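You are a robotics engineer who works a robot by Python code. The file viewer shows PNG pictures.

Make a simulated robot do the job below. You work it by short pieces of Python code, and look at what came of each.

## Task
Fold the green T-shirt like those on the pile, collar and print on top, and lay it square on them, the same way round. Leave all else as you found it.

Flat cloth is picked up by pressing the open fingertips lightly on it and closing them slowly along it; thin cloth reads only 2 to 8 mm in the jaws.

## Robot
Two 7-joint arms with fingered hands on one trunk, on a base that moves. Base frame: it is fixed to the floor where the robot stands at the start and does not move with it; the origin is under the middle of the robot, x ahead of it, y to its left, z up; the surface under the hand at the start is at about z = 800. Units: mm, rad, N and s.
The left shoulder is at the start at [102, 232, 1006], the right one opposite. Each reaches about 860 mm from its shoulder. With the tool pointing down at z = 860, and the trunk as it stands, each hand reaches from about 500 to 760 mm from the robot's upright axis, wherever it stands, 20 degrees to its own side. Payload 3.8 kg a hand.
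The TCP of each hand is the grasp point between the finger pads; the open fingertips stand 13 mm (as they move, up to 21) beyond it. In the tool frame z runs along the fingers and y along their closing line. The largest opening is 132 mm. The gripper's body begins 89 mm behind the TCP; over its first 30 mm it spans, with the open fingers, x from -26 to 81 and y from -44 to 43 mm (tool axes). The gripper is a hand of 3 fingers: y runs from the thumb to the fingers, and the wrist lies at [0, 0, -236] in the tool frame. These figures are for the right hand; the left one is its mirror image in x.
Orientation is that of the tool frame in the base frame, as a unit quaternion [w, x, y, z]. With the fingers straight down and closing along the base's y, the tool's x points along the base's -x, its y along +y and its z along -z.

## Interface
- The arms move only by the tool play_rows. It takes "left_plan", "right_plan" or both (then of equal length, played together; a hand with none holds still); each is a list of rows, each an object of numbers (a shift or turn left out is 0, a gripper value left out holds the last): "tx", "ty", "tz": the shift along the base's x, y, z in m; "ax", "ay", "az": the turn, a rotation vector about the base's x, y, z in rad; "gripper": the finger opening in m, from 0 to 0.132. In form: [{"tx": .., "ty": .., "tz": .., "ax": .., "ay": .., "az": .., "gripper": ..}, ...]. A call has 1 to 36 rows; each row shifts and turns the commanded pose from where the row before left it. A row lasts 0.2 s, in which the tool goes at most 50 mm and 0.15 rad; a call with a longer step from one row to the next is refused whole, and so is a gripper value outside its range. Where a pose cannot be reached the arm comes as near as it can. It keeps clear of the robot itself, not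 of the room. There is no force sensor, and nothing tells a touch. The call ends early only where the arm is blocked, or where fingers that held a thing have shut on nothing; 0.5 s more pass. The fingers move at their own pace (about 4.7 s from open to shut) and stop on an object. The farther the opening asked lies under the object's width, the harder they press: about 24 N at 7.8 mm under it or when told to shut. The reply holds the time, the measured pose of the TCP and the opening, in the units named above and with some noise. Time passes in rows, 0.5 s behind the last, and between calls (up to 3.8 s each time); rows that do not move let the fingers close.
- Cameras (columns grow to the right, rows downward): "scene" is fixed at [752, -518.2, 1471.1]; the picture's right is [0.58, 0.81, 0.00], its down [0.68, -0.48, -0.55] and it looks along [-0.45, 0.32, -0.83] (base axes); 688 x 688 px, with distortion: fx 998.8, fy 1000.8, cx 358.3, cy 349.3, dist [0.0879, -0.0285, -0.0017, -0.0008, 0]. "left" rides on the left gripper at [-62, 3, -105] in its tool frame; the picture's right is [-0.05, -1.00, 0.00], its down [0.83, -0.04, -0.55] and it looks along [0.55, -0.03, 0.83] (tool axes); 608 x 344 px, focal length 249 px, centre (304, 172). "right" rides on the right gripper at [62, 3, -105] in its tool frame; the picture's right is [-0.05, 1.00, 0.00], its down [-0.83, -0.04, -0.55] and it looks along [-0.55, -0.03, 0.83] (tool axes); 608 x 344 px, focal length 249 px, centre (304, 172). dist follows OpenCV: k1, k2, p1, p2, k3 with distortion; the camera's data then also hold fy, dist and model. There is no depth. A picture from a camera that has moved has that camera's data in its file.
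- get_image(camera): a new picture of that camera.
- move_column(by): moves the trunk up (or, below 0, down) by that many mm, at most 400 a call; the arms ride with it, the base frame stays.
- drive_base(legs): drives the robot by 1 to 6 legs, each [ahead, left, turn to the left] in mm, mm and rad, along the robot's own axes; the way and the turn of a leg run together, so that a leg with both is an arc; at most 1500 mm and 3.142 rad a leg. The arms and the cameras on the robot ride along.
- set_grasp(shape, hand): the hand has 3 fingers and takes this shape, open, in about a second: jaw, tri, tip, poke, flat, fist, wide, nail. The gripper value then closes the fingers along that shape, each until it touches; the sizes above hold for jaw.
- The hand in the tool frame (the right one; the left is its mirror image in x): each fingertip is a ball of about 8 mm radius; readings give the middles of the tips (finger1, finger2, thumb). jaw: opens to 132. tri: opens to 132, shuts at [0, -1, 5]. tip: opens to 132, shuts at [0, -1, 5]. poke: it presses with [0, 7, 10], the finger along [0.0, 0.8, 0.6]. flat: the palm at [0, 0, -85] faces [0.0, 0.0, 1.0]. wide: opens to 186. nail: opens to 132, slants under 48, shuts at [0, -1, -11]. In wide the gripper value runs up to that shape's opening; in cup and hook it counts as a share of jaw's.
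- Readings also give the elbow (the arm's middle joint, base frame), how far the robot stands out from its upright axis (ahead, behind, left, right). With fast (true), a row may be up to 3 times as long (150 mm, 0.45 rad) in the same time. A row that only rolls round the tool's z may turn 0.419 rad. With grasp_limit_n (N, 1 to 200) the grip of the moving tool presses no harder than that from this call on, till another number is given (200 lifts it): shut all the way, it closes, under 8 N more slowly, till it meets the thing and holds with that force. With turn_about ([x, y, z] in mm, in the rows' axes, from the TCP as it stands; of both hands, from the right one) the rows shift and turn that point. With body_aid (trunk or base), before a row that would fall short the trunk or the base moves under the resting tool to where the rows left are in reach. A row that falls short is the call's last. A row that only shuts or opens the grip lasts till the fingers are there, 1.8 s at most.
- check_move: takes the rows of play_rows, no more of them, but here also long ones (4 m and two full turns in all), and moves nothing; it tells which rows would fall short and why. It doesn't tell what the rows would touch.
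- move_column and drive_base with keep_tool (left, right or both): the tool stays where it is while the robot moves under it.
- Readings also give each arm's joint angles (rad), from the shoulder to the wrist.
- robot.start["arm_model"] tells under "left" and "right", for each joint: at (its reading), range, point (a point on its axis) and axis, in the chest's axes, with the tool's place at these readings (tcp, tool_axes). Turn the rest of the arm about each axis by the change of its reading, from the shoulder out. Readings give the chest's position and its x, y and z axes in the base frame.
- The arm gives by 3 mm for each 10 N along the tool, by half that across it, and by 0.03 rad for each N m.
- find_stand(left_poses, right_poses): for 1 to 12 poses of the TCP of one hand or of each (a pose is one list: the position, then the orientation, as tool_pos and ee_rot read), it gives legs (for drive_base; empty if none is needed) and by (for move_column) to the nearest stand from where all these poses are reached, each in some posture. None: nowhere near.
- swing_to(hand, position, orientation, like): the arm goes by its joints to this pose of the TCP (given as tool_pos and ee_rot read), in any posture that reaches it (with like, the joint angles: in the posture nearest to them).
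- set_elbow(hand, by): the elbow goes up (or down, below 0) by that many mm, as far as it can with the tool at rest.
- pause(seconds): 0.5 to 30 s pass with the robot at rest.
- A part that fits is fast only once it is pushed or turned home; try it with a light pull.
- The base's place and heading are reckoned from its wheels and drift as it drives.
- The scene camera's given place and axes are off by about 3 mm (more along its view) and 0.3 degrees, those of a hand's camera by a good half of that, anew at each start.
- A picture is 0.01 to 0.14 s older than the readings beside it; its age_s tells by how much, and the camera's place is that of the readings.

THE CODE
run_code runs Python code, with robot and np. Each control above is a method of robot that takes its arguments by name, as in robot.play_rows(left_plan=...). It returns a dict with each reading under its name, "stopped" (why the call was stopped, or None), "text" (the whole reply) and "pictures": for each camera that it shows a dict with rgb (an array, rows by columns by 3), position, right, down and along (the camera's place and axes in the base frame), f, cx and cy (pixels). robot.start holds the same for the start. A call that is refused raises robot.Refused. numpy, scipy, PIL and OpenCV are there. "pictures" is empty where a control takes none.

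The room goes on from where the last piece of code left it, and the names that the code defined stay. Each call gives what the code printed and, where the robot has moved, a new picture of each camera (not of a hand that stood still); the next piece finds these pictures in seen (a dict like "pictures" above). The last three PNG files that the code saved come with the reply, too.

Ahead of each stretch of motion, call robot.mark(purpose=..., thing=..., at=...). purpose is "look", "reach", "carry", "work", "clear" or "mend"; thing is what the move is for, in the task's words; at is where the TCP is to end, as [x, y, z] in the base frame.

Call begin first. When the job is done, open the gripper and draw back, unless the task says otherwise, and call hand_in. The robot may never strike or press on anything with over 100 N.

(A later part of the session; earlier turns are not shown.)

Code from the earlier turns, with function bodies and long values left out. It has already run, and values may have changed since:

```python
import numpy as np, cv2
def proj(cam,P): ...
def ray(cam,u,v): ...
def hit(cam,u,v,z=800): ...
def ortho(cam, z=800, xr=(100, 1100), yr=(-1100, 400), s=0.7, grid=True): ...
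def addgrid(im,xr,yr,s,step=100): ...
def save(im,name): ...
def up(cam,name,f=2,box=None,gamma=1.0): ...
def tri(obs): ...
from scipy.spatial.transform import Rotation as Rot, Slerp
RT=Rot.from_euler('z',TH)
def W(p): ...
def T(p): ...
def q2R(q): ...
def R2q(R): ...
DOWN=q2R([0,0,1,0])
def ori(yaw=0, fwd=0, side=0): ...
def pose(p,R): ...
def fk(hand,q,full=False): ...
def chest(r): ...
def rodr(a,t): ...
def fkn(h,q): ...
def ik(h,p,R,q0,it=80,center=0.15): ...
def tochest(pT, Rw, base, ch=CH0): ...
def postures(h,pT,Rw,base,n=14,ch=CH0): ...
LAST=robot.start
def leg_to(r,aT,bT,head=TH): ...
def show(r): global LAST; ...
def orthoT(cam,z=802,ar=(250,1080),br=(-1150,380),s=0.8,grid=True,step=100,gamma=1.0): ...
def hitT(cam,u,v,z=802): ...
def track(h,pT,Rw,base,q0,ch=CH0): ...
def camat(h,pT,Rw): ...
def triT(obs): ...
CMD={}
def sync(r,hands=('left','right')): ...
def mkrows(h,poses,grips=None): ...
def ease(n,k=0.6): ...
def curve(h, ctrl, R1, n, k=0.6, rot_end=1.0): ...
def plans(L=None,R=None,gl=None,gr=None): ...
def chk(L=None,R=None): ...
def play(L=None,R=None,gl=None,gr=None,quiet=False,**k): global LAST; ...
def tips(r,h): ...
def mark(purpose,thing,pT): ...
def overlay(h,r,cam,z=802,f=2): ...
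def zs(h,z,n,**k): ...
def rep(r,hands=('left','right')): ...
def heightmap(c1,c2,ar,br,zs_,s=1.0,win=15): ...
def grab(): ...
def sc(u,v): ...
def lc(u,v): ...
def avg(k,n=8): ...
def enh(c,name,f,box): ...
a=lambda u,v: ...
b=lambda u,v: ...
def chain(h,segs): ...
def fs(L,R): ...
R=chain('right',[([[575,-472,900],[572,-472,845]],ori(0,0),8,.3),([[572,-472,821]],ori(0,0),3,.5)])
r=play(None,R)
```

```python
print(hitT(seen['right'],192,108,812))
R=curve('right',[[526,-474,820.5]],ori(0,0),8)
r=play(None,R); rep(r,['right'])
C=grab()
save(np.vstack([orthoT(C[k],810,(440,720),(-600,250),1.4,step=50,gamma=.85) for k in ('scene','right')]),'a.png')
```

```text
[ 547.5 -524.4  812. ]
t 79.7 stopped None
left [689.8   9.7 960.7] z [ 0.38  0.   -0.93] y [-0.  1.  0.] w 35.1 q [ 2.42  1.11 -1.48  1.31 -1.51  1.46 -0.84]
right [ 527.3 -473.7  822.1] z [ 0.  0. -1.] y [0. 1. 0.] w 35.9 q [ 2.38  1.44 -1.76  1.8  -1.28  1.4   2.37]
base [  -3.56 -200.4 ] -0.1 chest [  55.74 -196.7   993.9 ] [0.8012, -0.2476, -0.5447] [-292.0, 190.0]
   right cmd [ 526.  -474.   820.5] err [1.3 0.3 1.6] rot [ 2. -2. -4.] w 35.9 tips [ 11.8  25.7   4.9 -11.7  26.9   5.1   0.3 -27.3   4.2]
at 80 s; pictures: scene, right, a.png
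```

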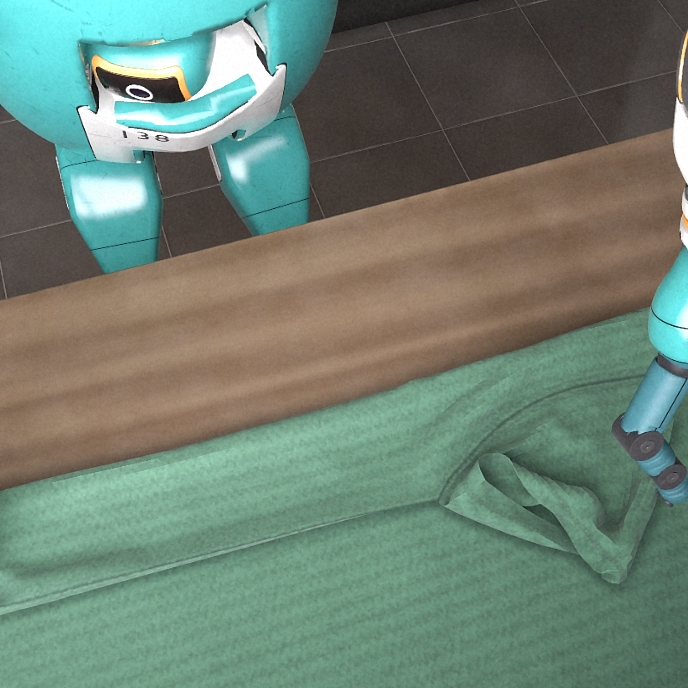

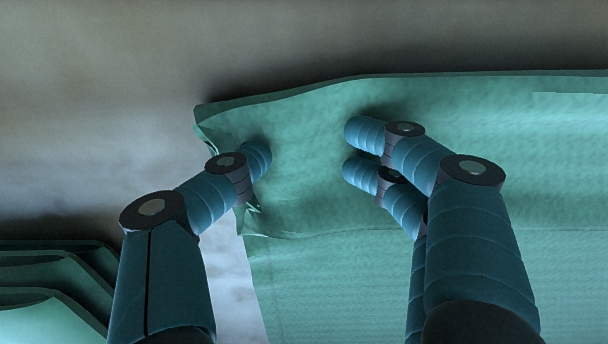

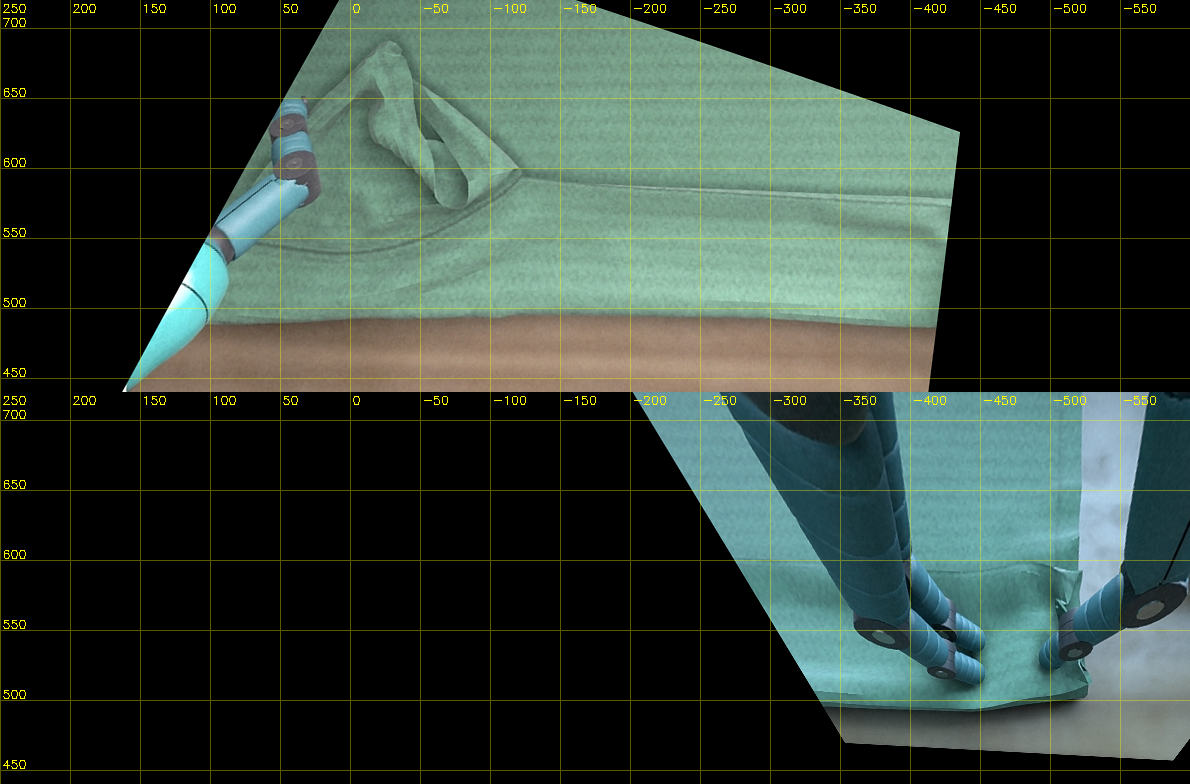

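```python
mark('reach','green T-shirt, far sleeve and hem corner',[935,35,900])
def oriL(yaw,lean):
    # yaw, then lean about the closing line (tips away from the robot for yaw near 0)
    return RT*Rot.from_euler('z',yaw,degrees=True)*Rot.from_euler('y',-lean,degrees=True)*DOWN
R=chain('right',[([[526,-474,842]],ori(0,0),2,0),([[560,-480,880],[620,-490,870]],ori(90,5),12,.3)])
L=curve('left',[[680,30,880]],oriL(-20,22),14)
r=play(L,R,36,36,quiet=True)
r=robot.move_column(by=100); show(r); sync(r); print(r['stands out'],r['chest axes'])
```

```text
Traceback (most recent call last):
  File "code48", line 8, in <module>
    r=play(L,R,36,36,quiet=True)
  File "code13", line 35, in play
    r=robot.play_rows(**plans(L,R,gl,gr),**k)
Refused: row 8 steps farther than a row can; nothing moved
at 80 s; pictures: scene
```

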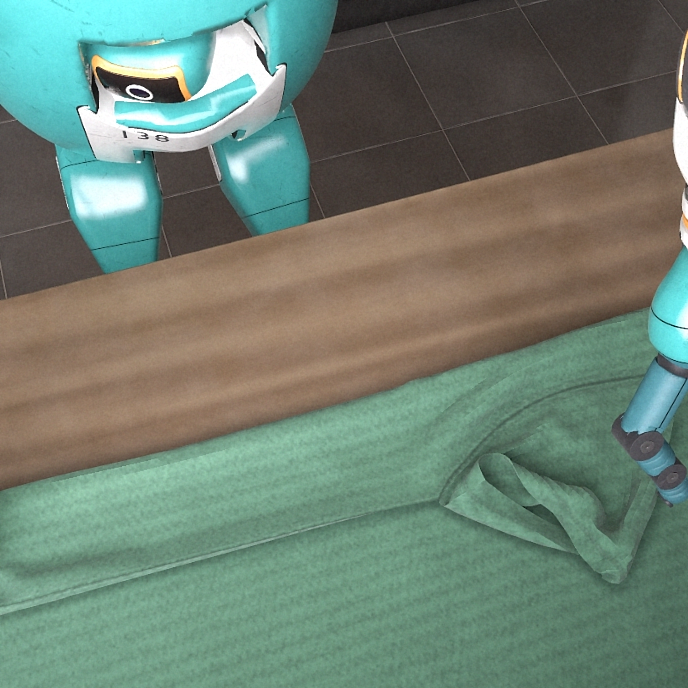

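```python
R=chain('right',[([[526,-474,842]],ori(0,0),2,0),([[560,-480,880],[620,-490,870]],ori(90,5),13,.2)])
L=curve('left',[[680,30,880]],oriL(-20,22),15)
r=play(L,R,36,36,quiet=True)
r=robot.move_column(by=100); show(r); sync(r); print(r['stands out'],r['chest axes'])
```

```text
t 85.1 stopped None
left [680.9  30.4 979. ] z [ 0.35 -0.13 -0.93] y [0.34 0.94 0.  ] w 35.1 q [ 1.87  1.1  -1.08  1.33 -1.65  1.42 -1.26]
right [ 620.1 -490.3  968.9] z [ 0.09  0.   -1.  ] y [-1.    0.   -0.09] w 35.5 q [ 1.92  1.17 -1.17  1.28 -1.52  1.68  0.56]
base [  -3.47 -200.37] -0.1 chest [  35.94 -196.9  1091.8 ] [0.8665, -0.2678, -0.4212] [-392.0, 90.0]
[720.0, 280.0, 480.0, 490.0] [[0.8665, -0.2678, -0.4212], [0.2952, 0.9554, 0.0], [0.4024, -0.1243, 0.907]]
at 85 s; pictures: scene, right, left
```

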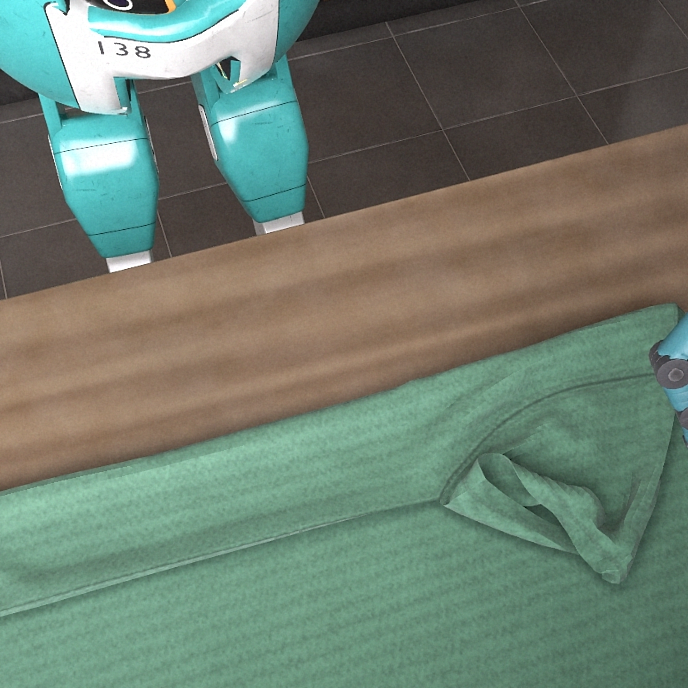

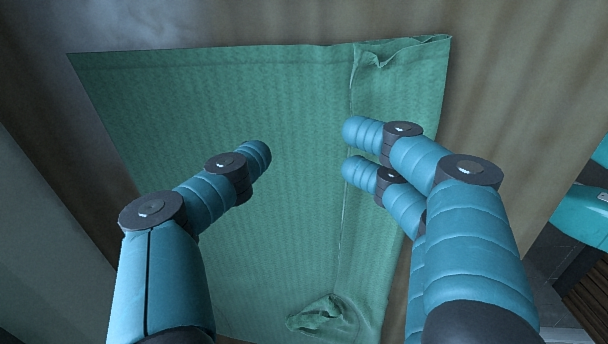

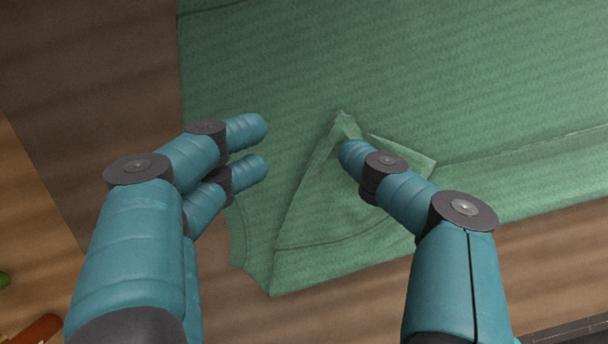

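```python
C5=dict(seen)
CH1=(np.array([39.4,0,1091.8]),Rot.from_euler('y',np.arcsin(0.4212)))
print(track('left',[945,35,820],oriL(-25,20),(198,-215),LAST['left_joint angles'],CH1))
print(track('right',[862,-495,817],ori(90,0),(198,-215),LAST['right_joint angles'],CH1))
print(track('left',[610,30,830],oriL(0,45),(198,-215),LAST['left_joint angles'],CH1))
print(track('left',[610,30,830],oriL(0,25),(198,-215),LAST['left_joint angles'],CH1))
print(track('right',[700,-495,830],ori(90,25),(198,-215),LAST['right_joint angles'],CH1))
r=robot.drive_base(legs=[leg_to(LAST,200,-212)]); show(r); sync(r)
C=grab(); C6=C
save(np.vstack([orthoT(C[k],806,(600,1060),(-600,250),1.4,step=50,gamma=.8) for k in ('left','right')]),'a.png')
```

```text
(array([ 1.75,  0.85, -1.24,  0.82, -1.56,  1.14, -1.67]), np.float64(0.0), np.float64(0.0), np.float64(0.78), array([ 385.,  356., 1069.]))
(array([ 1.86,  0.92, -1.5 ,  0.92, -1.4 ,  1.39,  0.4 ]), np.float64(0.0), np.float64(0.0), np.float64(0.61), array([ 382., -367., 1101.]))
(array([ 0.65,  1.39, -0.61,  2.51, -2.81,  1.48, -0.13]), np.float64(87.5), np.float64(0.215), np.float64(0.0), array([ 167.,  541., 1005.]))
(array([ 1.19,  1.51, -0.89,  2.51, -2.17,  1.39, -0.14]), np.float64(17.2), np.float64(0.046), np.float64(0.0), array([ 224.,  529., 1079.]))
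(array([ 1.5 ,  1.54, -1.22,  2.24, -2.05,  1.15,  1.21]), np.float64(0.0), np.float64(0.0), np.float64(0.28), array([ 239., -520., 1116.]))
t 87.0 stopped None
left [881.4  19.8 979.9] z [ 0.36 -0.13 -0.93] y [0.34 0.94 0.  ] w 35.1 q [ 1.87  1.11 -1.08  1.33 -1.65  1.42 -1.26]
right [ 822.2 -500.8  969.3] z [ 0.09  0.   -1.  ] y [-1.   -0.   -0.09] w 35.5 q [ 1.92  1.17 -1.17  1.29 -1.52  1.68  0.56]
base [ 198.22 -207.83] -0.2 chest [ 237.25 -209.28 1091.8 ] [0.8672, -0.2651, -0.4215] [-392.0, 90.0]
at 87 s; pictures: scene, right, left, a.png
```

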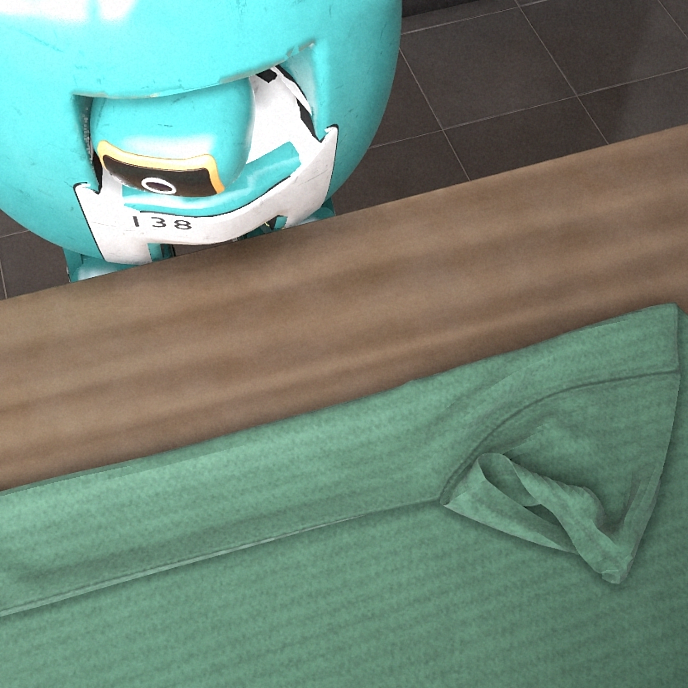

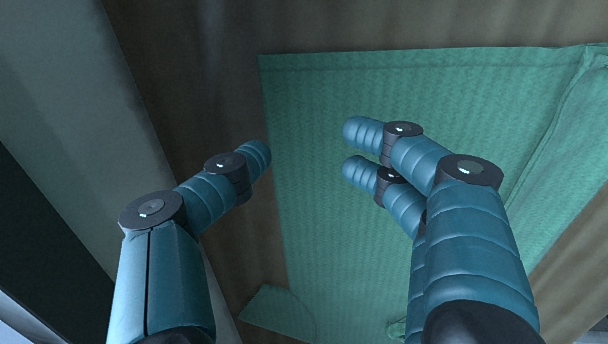

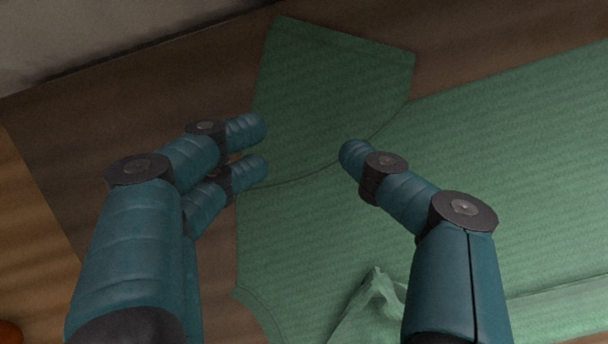

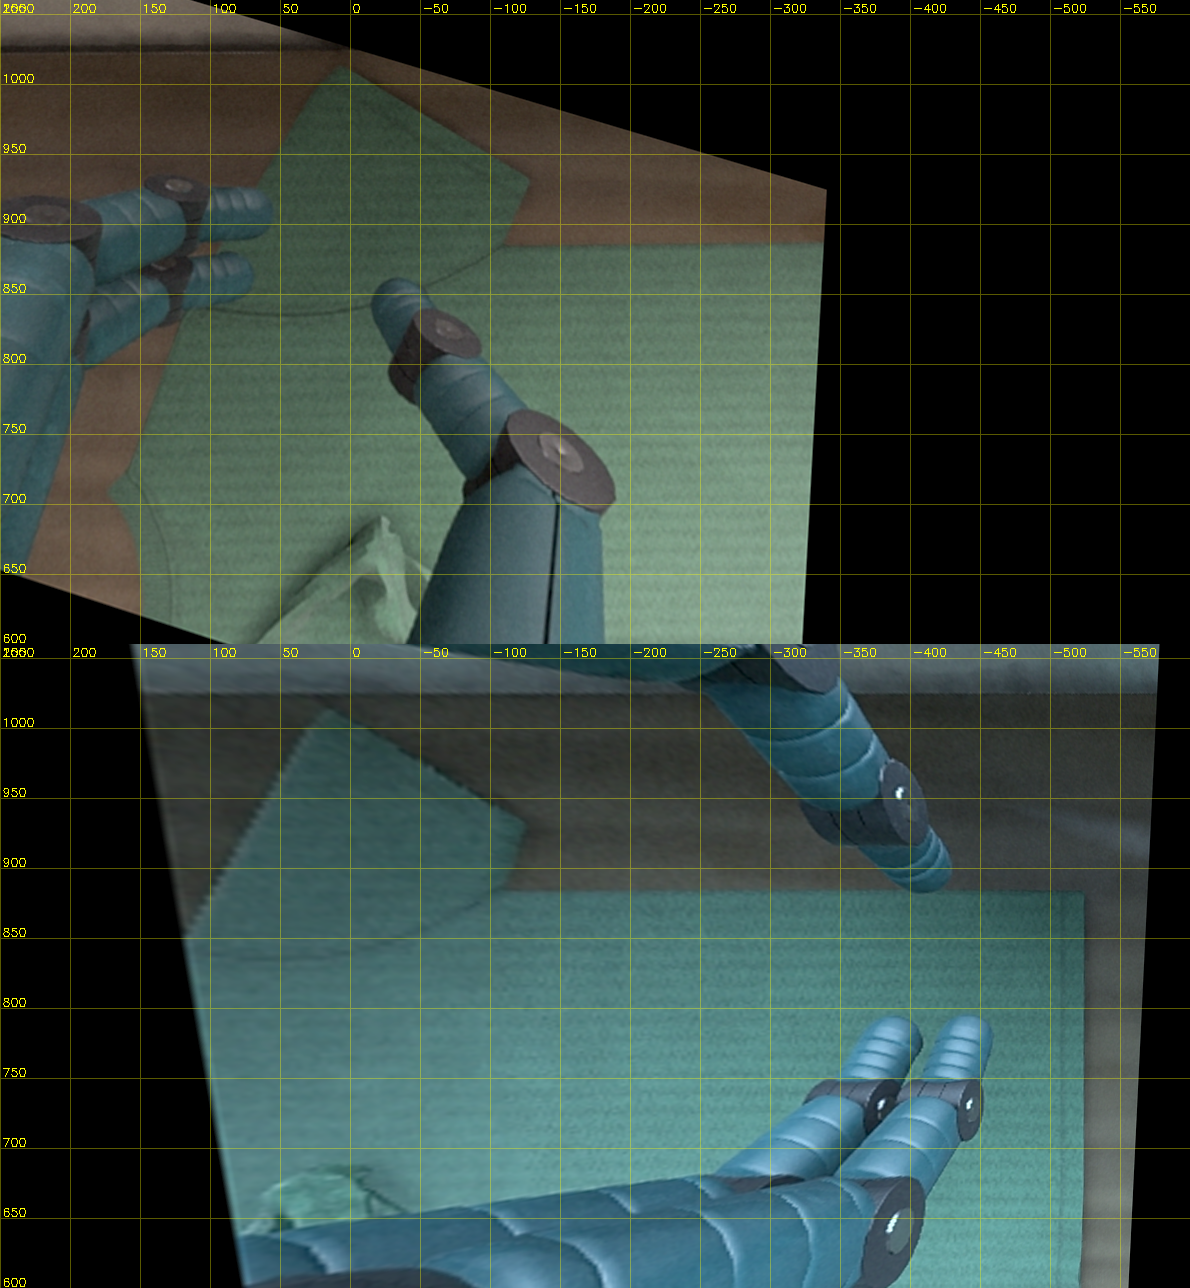

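```python
def oriS(yaw,lean,roll):
    # roll>0 lifts the fingers' side and lowers the thumb's
    return RT*Rot.from_euler('z',yaw,degrees=True)*Rot.from_euler('x',roll,degrees=True)*Rot.from_euler('y',-lean,degrees=True)*DOWN
def tipsat(p,R,w,h='left'):
    y=w/2+8.7; loc=np.array([[12,y,5],[-12,y,5],[0,-y,4.4]]); return (RT.inv()*R).apply(loc)+p
for lean in (18,22,26):
    print(lean,track('left',[963,0,819],oriS(-32,lean,5),(198,-208),LAST['left_joint angles'],CH1))
RL=oriS(-32,21,5.4); print(tipsat(np.array([963,0,819]),RL,36))
print('camera',T(camat('left',[963,0,819],RL)['position']))
L=chain('left',[([[940,5,900],[958,2,850]],RL,8,.4),([[963,0,823]],RL,3,.5)])
R=chain('right',[([[850,-497,900],[855,-497,850]],ori(90,0),8,.4),([[855,-497,823]],ori(90,0),3,.5)])
chk(L,R)
```

```text
18 (array([ 1.82,  0.67, -1.29,  0.61, -1.59,  1.16, -1.82]), np.float64(0.0), np.float64(0.0), np.float64(0.57), array([ 402.,  297., 1070.]))
22 (array([ 1.78,  0.76, -1.27,  0.77, -1.62,  1.08, -1.74]), np.float64(0.0), np.float64(0.0), np.float64(0.73), array([ 395.,  326., 1066.]))
26 (array([ 1.74,  0.82, -1.25,  0.89, -1.65,  1.01, -1.69]), np.float64(0.0), np.float64(0.0), np.float64(0.85), array([ 387.,  348., 1062.]))
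[[969.55  28.25 812.58]
 [988.12  15.69 821.15]
 [950.46 -23.05 812.4 ]]
camera [975.19 -17.94 939.51]
left_plan 11 max step 23.1 0.035
right_plan 11 max step 18.8 0.013
every row is in reach
left fingertips at the last pose, as now bent (base frame): [[949.0, -274.0, 825.0], [935.0, -257.0, 816.0], [901.0, -300.0, 817.0]]
right fingertips at the last pose, as now bent (base frame): [[644.0, -729.0, 818.0], [650.0, -706.0, 817.0], [698.0, -733.0, 819.0]]
at 87 s; pictures: scene
```

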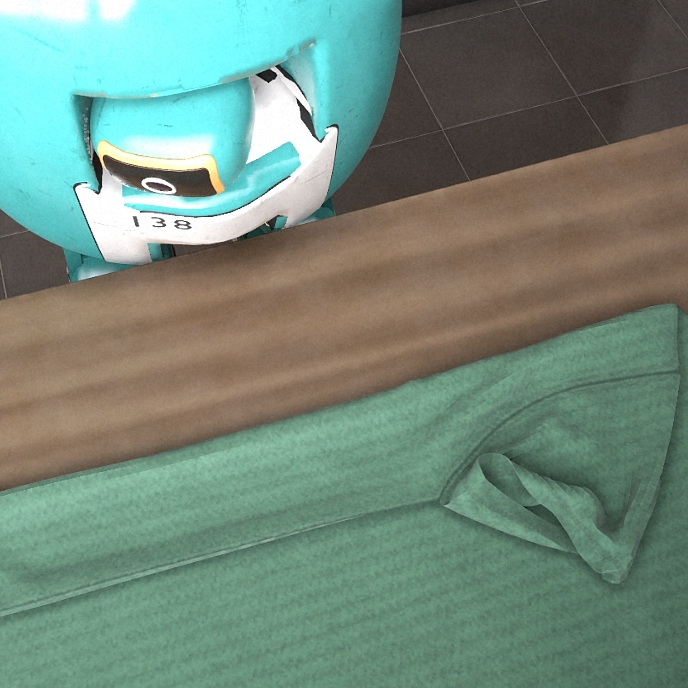

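```python
RL=oriS(-32,19,4.9)
L=chain('left',[([[940,2,900],[959,-1,850]],RL,8,.4),([[964,-3,821]],RL,3,.5)])
R=chain('right',[([[850,-497,900],[855,-497,850]],ori(90,0),8,.4),([[855,-497,820]],ori(90,0),3,.5)])
r=play(L,R,quiet=True); rep(r)
def touch(hands,want=2.2,step=2.5,zmin=808):
    r=LAST
    for it in range(6):
        P={}
        for h in hands:
            e=r[h+'_tool_pos'][2]-CMD[h][0][2]
            if e<want-0.6 and CMD[h][0][2]>zmin:
                dz=step if e<1.1 else want-e
                P[h]=zs(h,CMD[h][0][2]-dz,1)
        if not P: break
        r=play(P.get('left'),P.get('right'),quiet=True); rep(r,hands)
    return r
r=touch(('left','right'))
```

```text
left cmd [964.  -3. 821.] err [-1.2  0.4  0.6] rot [ 1.  3. -2.] w 35.1 tips [-11.9  26.2   6.2  11.9  26.7   6.3   0.2 -27.    4.2]
   right cmd [ 855. -497.  820.] err [-0.1  0.6  2. ] rot [ 3. -2.  3.] w 35.5 tips [ 11.4  26.3   5.2 -11.7  25.1   6.6   0.3 -27.3   4.2]
   left cmd [964.   -3.  818.5] err [-0.5  0.5  1.6] rot [ 1.  3. -2.] w 35.1 tips [-11.9  26.2   6.2  11.9  26.7   6.3   0.2 -27.    4.2]
   right cmd [ 855. -497.  820.] err [0.1 0.6 1.5] rot [ 3. -2.  3.] w 36.7 tips [ 11.4  26.3   5.2 -12.4  26.3   5.    0.3 -27.3   4.2]
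   left cmd [964.   -3.  818.5] err [-0.7  0.4  1.5] rot [ 1.  3. -2.] w 36.3 tips [-11.9  26.2   6.2  12.1  26.6   4.5   0.2 -27.    4.2]
   right cmd [ 855.  -497.   819.3] err [0.1 0.5 2.6] rot [ 3. -2.  3.] w 34.7 tips [ 11.4  26.3   5.2 -12.4  26.3   5.    0.3 -27.3   4.2]
   left cmd [964.   -3.  817.8] err [-0.7  0.8  2.5] rot [-1.  3. -3.] w 35.5 tips [-11.9  26.2   6.2  12.1  26.6   4.5   0.2 -27.    4.2]
   right cmd [ 855.  -497.   819.3] err [-0.1  0.6  2.5] rot [ 3. -2.  3.] w 37.4 tips [ 11.4  26.3   5.2 -12.4  26.3   5.    0.1 -28.3   4.1]
at 91 s; pictures: scene, right, left
```

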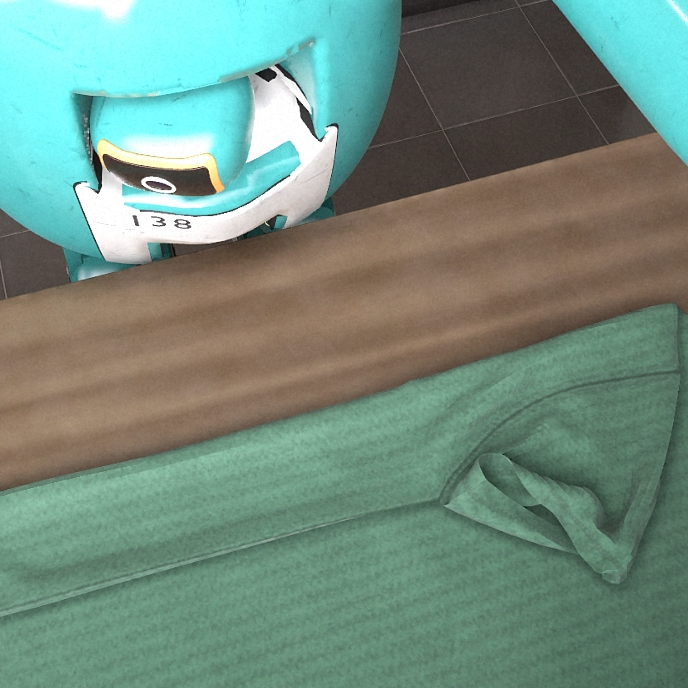

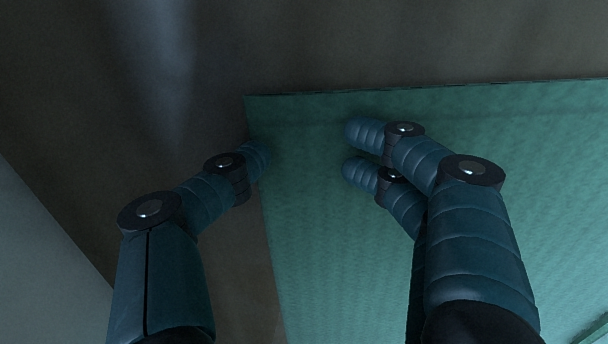

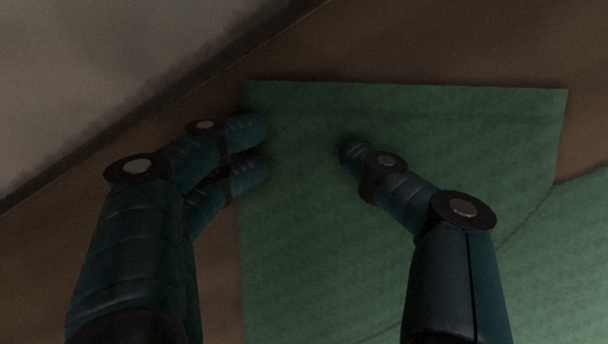

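```python
n=10
w=np.r_[np.linspace(32,0,n),[0]*4]; g=list(w)
wa=np.maximum(w,0); sh=(36-wa)/2
pl=CMD['left'][0].copy(); pr=CMD['right'][0].copy()
nL=np.array([np.sin(np.radians(32)),np.cos(np.radians(32)),0])
L=[(pl-nL*sh[i]-[0,0,1.2*(i+1>n-3)],oriS(-32,19,np.degrees(np.arcsin(4.4/max(wa[i]+17.4,26))))) for i in range(len(w))]
R=[(pr-[sh[i],0,1.2*(i+1>n-3)],CMD['right'][1]) for i in range(len(w))]
r=play(L,R,g,g,grasp_limit_n=12); rep(r)
C=grab(); up(C['left'],'l.png',4,(150,40,480,240),gamma=.6); up(C['right'],'r.png',4,(150,40,480,240),gamma=.6)
```

```text
t 94.7 stopped None
left [954.2 -17.7 818.2] z [ 0.36 -0.04 -0.93] y [0.53 0.83 0.17] w 6.2 q [ 1.77  0.72 -1.22  0.84 -1.81  1.16 -1.62]
right [ 837.1 -497.1  820.2] z [ 0.  0. -1.] y [-1. -0. -0.] w 6.2 q [ 1.72  1.01 -1.23  1.11 -1.58  1.49  0.49]
base [ 198.64 -207.8 ] -0.2 chest [ 236.67 -208.73 1091.9 ] [0.8676, -0.2653, -0.4205] [-392.0, 90.0]
   left cmd [954.5 -18.3 816.6] err [-0.3  0.6  1.6] rot [ 1. -1. -4.] w 6.2 tips [-12.3   7.2   4.1  12.3   9.3   2.3  -0.3  -5.8   1.1]
   right cmd [ 837.  -497.   818.1] err [ 0.1 -0.1  2.1] rot [ 3. -2.  0.] w 6.2 tips [ 12.    6.1   3.4 -11.7   6.9   4.3  -0.1  -6.7   0.5]
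at 95 s; pictures: scene, right, left, l.png, r.png
```

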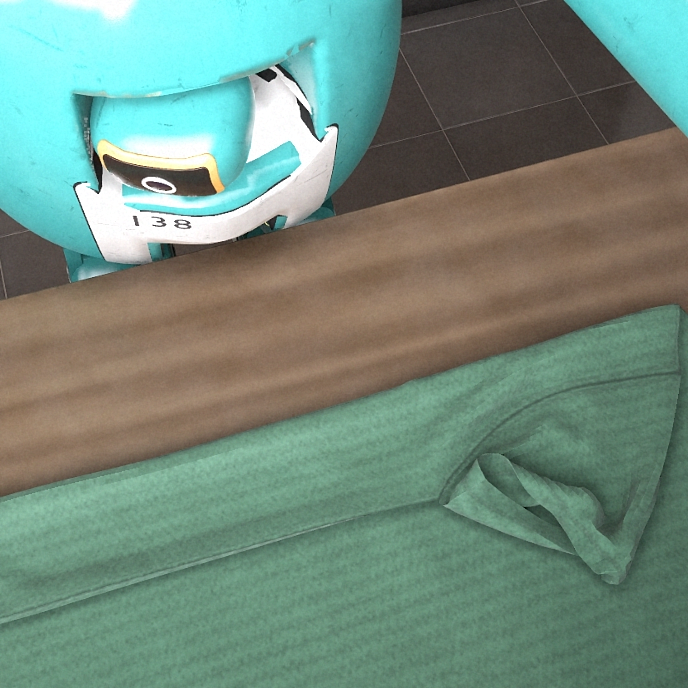

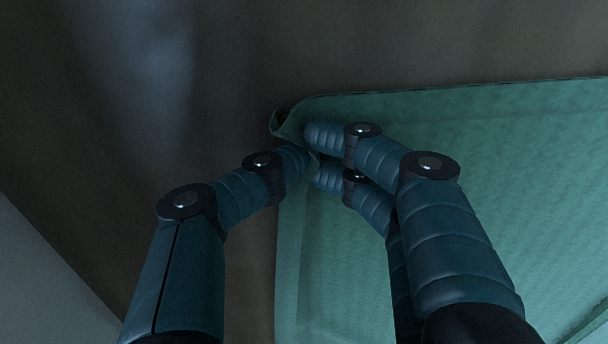

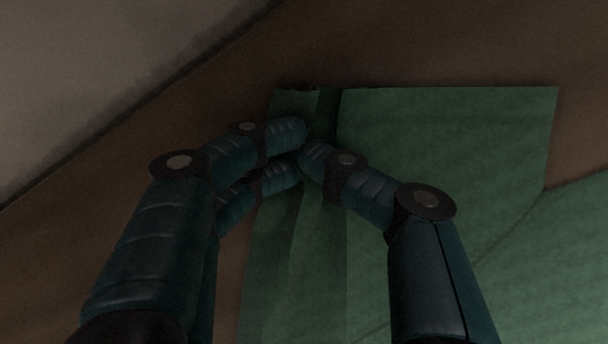

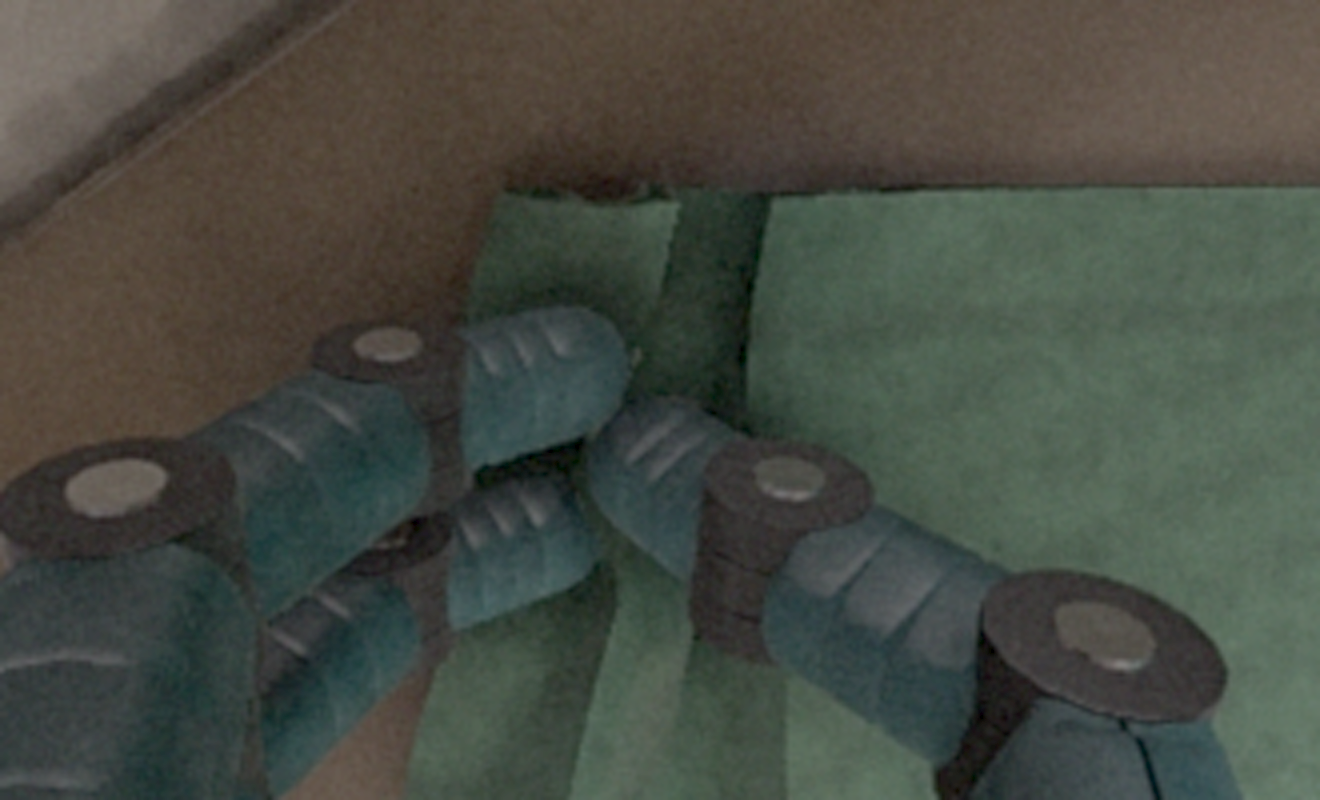

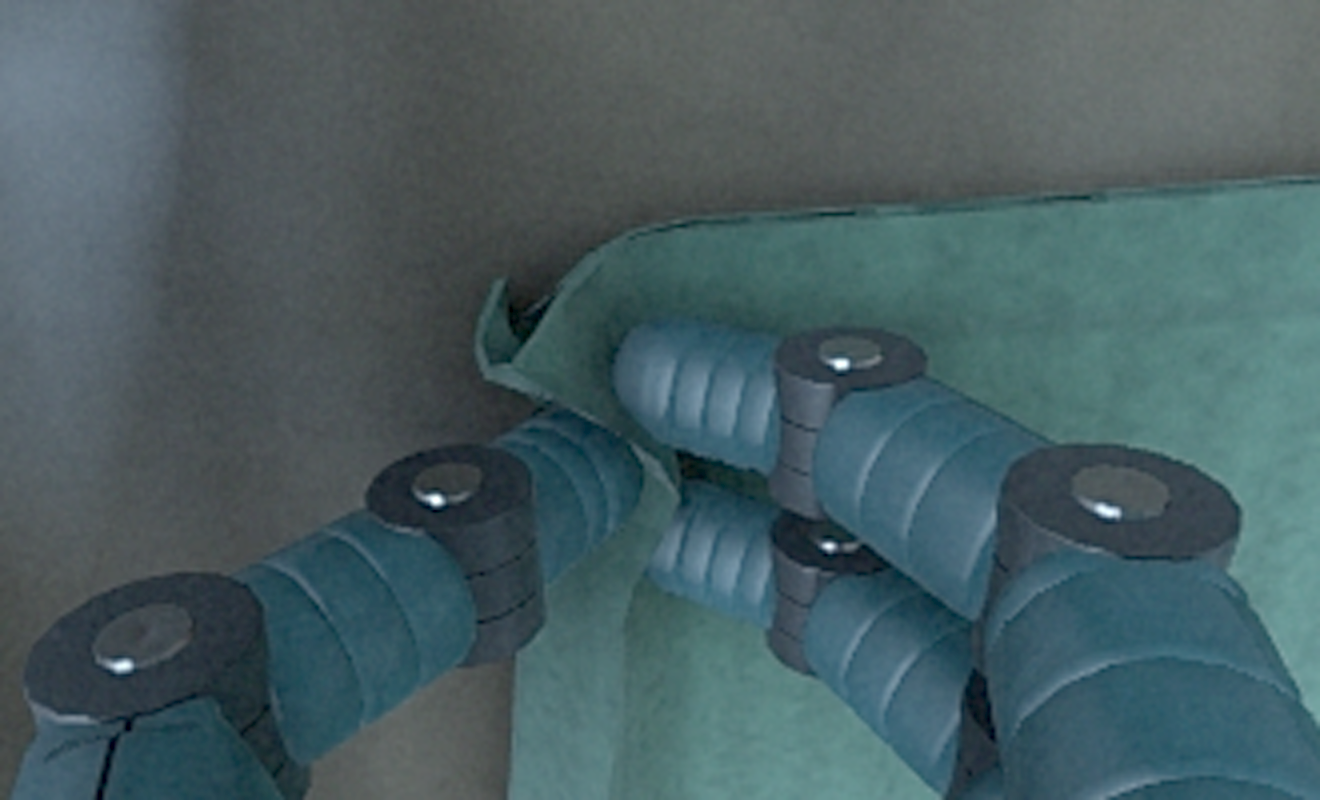

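```python
mark('work','green T-shirt, far side folded in',[780,-15,985])
L=curve('left',[[945,-16,846]],oriS(-32,21,8),5); R=curve('right',[[834,-497,836]],ori(90,0),5)
r=play(L,R); rep(r)
A=avg('left',6); enh(A,'l.png',4,(150,30,480,260))
```

```text
t 96.4 stopped None
left [944.8 -16.6 846.7] z [ 0.37 -0.08 -0.93] y [0.52 0.84 0.14] w 2.7 q [ 1.78  0.81 -1.19  0.98 -1.78  1.18 -1.57]
right [ 834.2 -497.2  836.7] z [ 0.  0. -1.] y [-1. -0. -0.] w 5.5 q [ 1.74  1.03 -1.22  1.14 -1.57  1.52  0.5 ]
base [ 198.64 -207.8 ] -0.2 chest [ 237.04 -208.92 1091.9 ] [0.8675, -0.2652, -0.4209] [-392.0, 90.0]
   left cmd [945. -16. 846.] err [-0.2 -0.6  0.7] rot [-2.  2.  3.] w 2.7 tips [-12.    6.6   5.2  12.1   7.8   3.8  -0.1  -6.7   2.1]
   right cmd [ 834. -497.  836.] err [ 0.2 -0.2  0.7] rot [ 2. -1.  3.] w 5.5 tips [ 12.    6.1   3.4 -11.7   6.9   4.3  -0.1  -6.7   0.5]
at 97 s; pictures: scene, right, left, l.png
```

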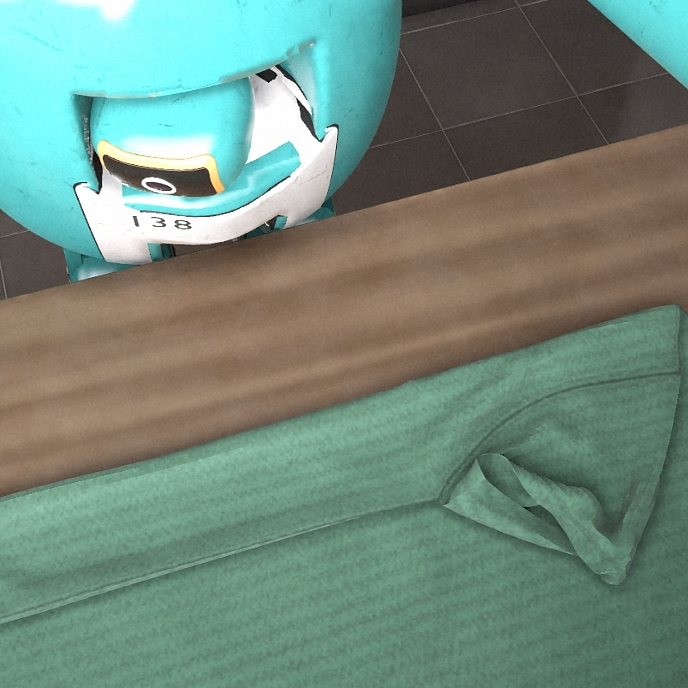

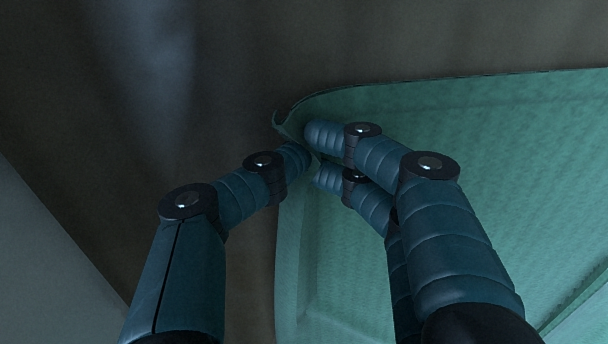

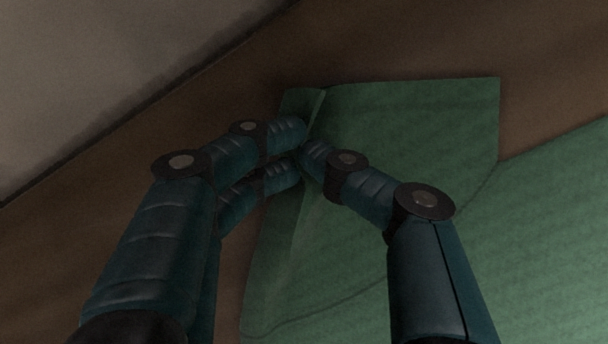

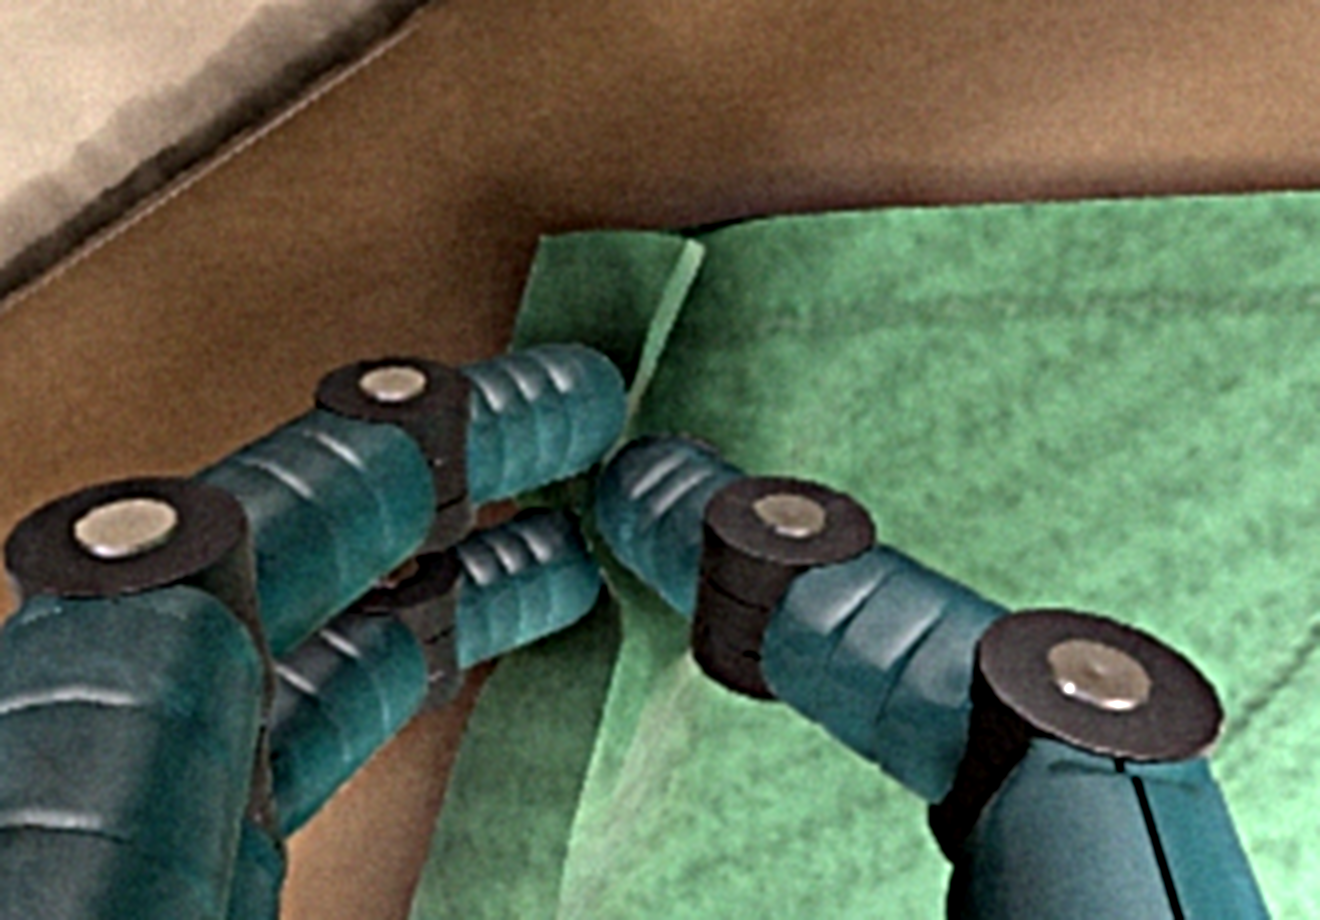

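```python
print(track('left',[620,-5,835],oriS(25,12,0),(198,-208),LAST['left_joint angles'],CH1))
print(track('right',[722,-497,832],ori(90,25),(198,-208),LAST['right_joint angles'],CH1))
L=curve('left',[[880,-12,930],[830,-10,968],[765,-8,962]],oriS(0,32,0),16,k=.5); R=curve('right',[[815,-497,862],[778,-497,868]],ori(90,8),16,k=.5)
r=play(L,R); rep(r)
```

```text
(array([ 1.85,  1.31, -1.48,  2.34, -1.81,  1.4 ,  0.35]), np.float64(0.0), np.float64(0.0), np.float64(0.18), array([ 311.,  465., 1138.]))
(array([ 1.51,  1.53, -1.22,  2.15, -2.02,  1.13,  1.14]), np.float64(0.0), np.float64(0.0), np.float64(0.36), array([ 244., -518., 1115.]))
t 100.3 stopped None
left [764.7  -7.9 962.4] z [ 0.53 -0.   -0.85] y [0. 1. 0.] w 2.7 q [ 1.77  1.31 -1.06  2.08 -1.93  1.46 -0.36]
right [ 777.8 -497.2  868.6] z [ 0.14 -0.   -0.99] y [-0.99  0.   -0.14] w 3.1 q [ 1.69  1.29 -1.17  1.65 -1.62  1.44  0.76]
base [ 198.73 -207.78] -0.2 chest [ 237.1  -209.12 1091.8 ] [0.8674, -0.2652, -0.421] [-392.0, 90.0]
   left cmd [765.  -8. 962.] err [-0.3  0.1  0.4] rot [ 0. -1. -2.] w 2.7 tips [-12.4   6.7   3.8  12.1   7.8   3.8  -0.1  -6.7   2.1]
   right cmd [ 778. -497.  868.] err [-0.2 -0.2  0.6] rot [-2. -1. -1.] w 3.1 tips [ 12.2   5.7   4.  -11.7   6.9   4.3   0.6  -6.1   1.8]
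at 100 s; pictures: scene, right, left
```

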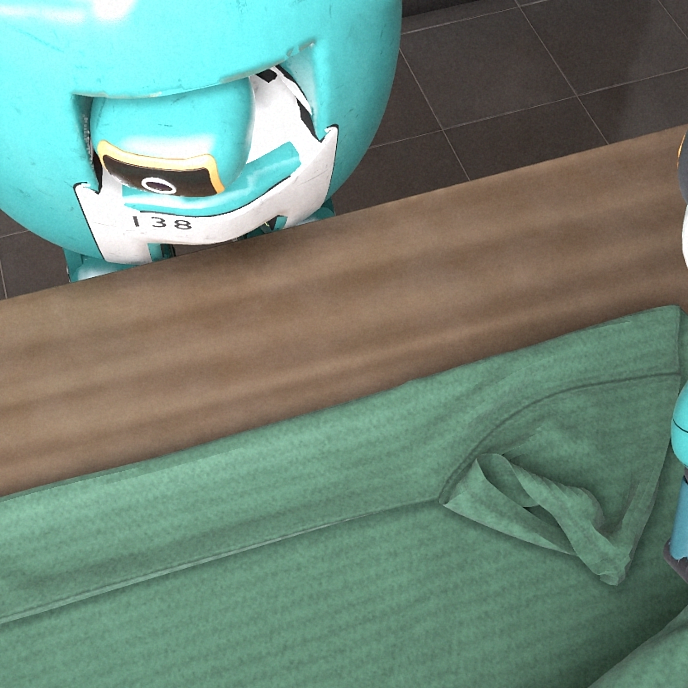

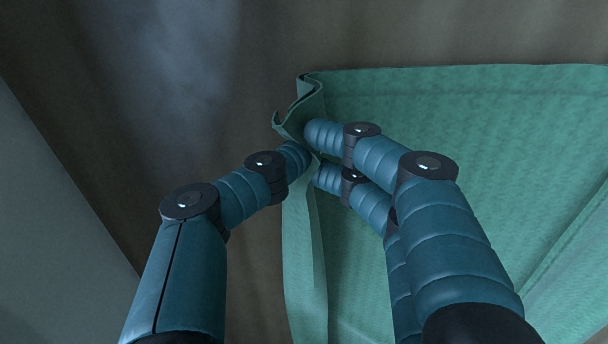

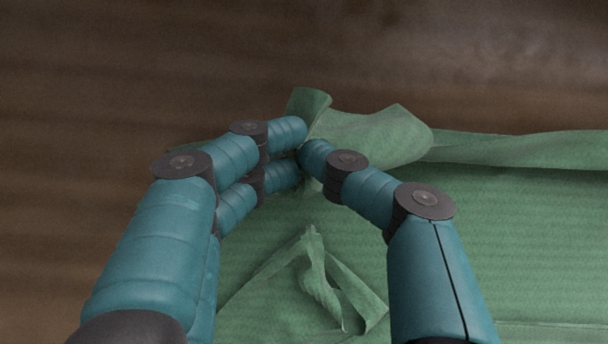

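```python
mark('work','green T-shirt, far side folded in',[630,-5,845])
L=curve('left',[[690,-6,945],[630,-5,848]],oriS(22,14,0),13,k=.6); R=curve('right',[[745,-497,866],[728,-497,836]],ori(90,24),13,k=.6)
chk(L,R)
r=play(L,R); rep(r)
C=grab()
save(np.vstack([orthoT(C[k],812,(450,860),(-600,250),1.15,step=50,gamma=.75) for k in C]),'a.png')
```

```text
left_plan 13 max step 18.7 0.051
right_plan 13 max step 6.4 0.029
every row is in reach
left fingertips at the last pose, as now bent (base frame): [[613.0, -182.0, 847.0], [589.0, -182.0, 842.0], [602.0, -196.0, 846.0]]
right fingertips at the last pose, as now bent (base frame): [[543.0, -698.0, 830.0], [549.0, -675.0, 830.0], [556.0, -690.0, 837.0]]
t 103.6 stopped None
left [630.   -5.2 848.2] z [ 0.22  0.09 -0.97] y [-0.37  0.93  0.  ] w 1.6 q [ 1.62  1.28 -1.15  2.33 -1.84  1.58  0.24]
right [ 727.5 -497.2  836.4] z [ 0.41  0.   -0.91] y [-0.91 -0.   -0.41] w 3.1 q [ 1.53  1.51 -1.21  2.12 -1.97  1.15  1.11]
base [ 198.64 -207.8 ] -0.2 chest [ 237.17 -208.99 1090.8 ] [0.8667, -0.265, -0.4226] [-392.0, 90.0]
   left cmd [630.  -5. 848.] err [-0.  -0.2  0.2] rot [ 3.  3. -4.] w 1.6 tips [-12.4   6.7   3.8  12.1   7.8   3.8   0.9  -6.7   2.4]
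   right cmd [ 728. -497.  836.] err [-0.5 -0.2  0.4] rot [ 1. -0.  1.] w 3.1 tips [ 12.2   5.7   4.  -11.7   6.9   4.3   0.6  -6.1   1.8]
at 104 s; pictures: scene, right, left, a.png
```

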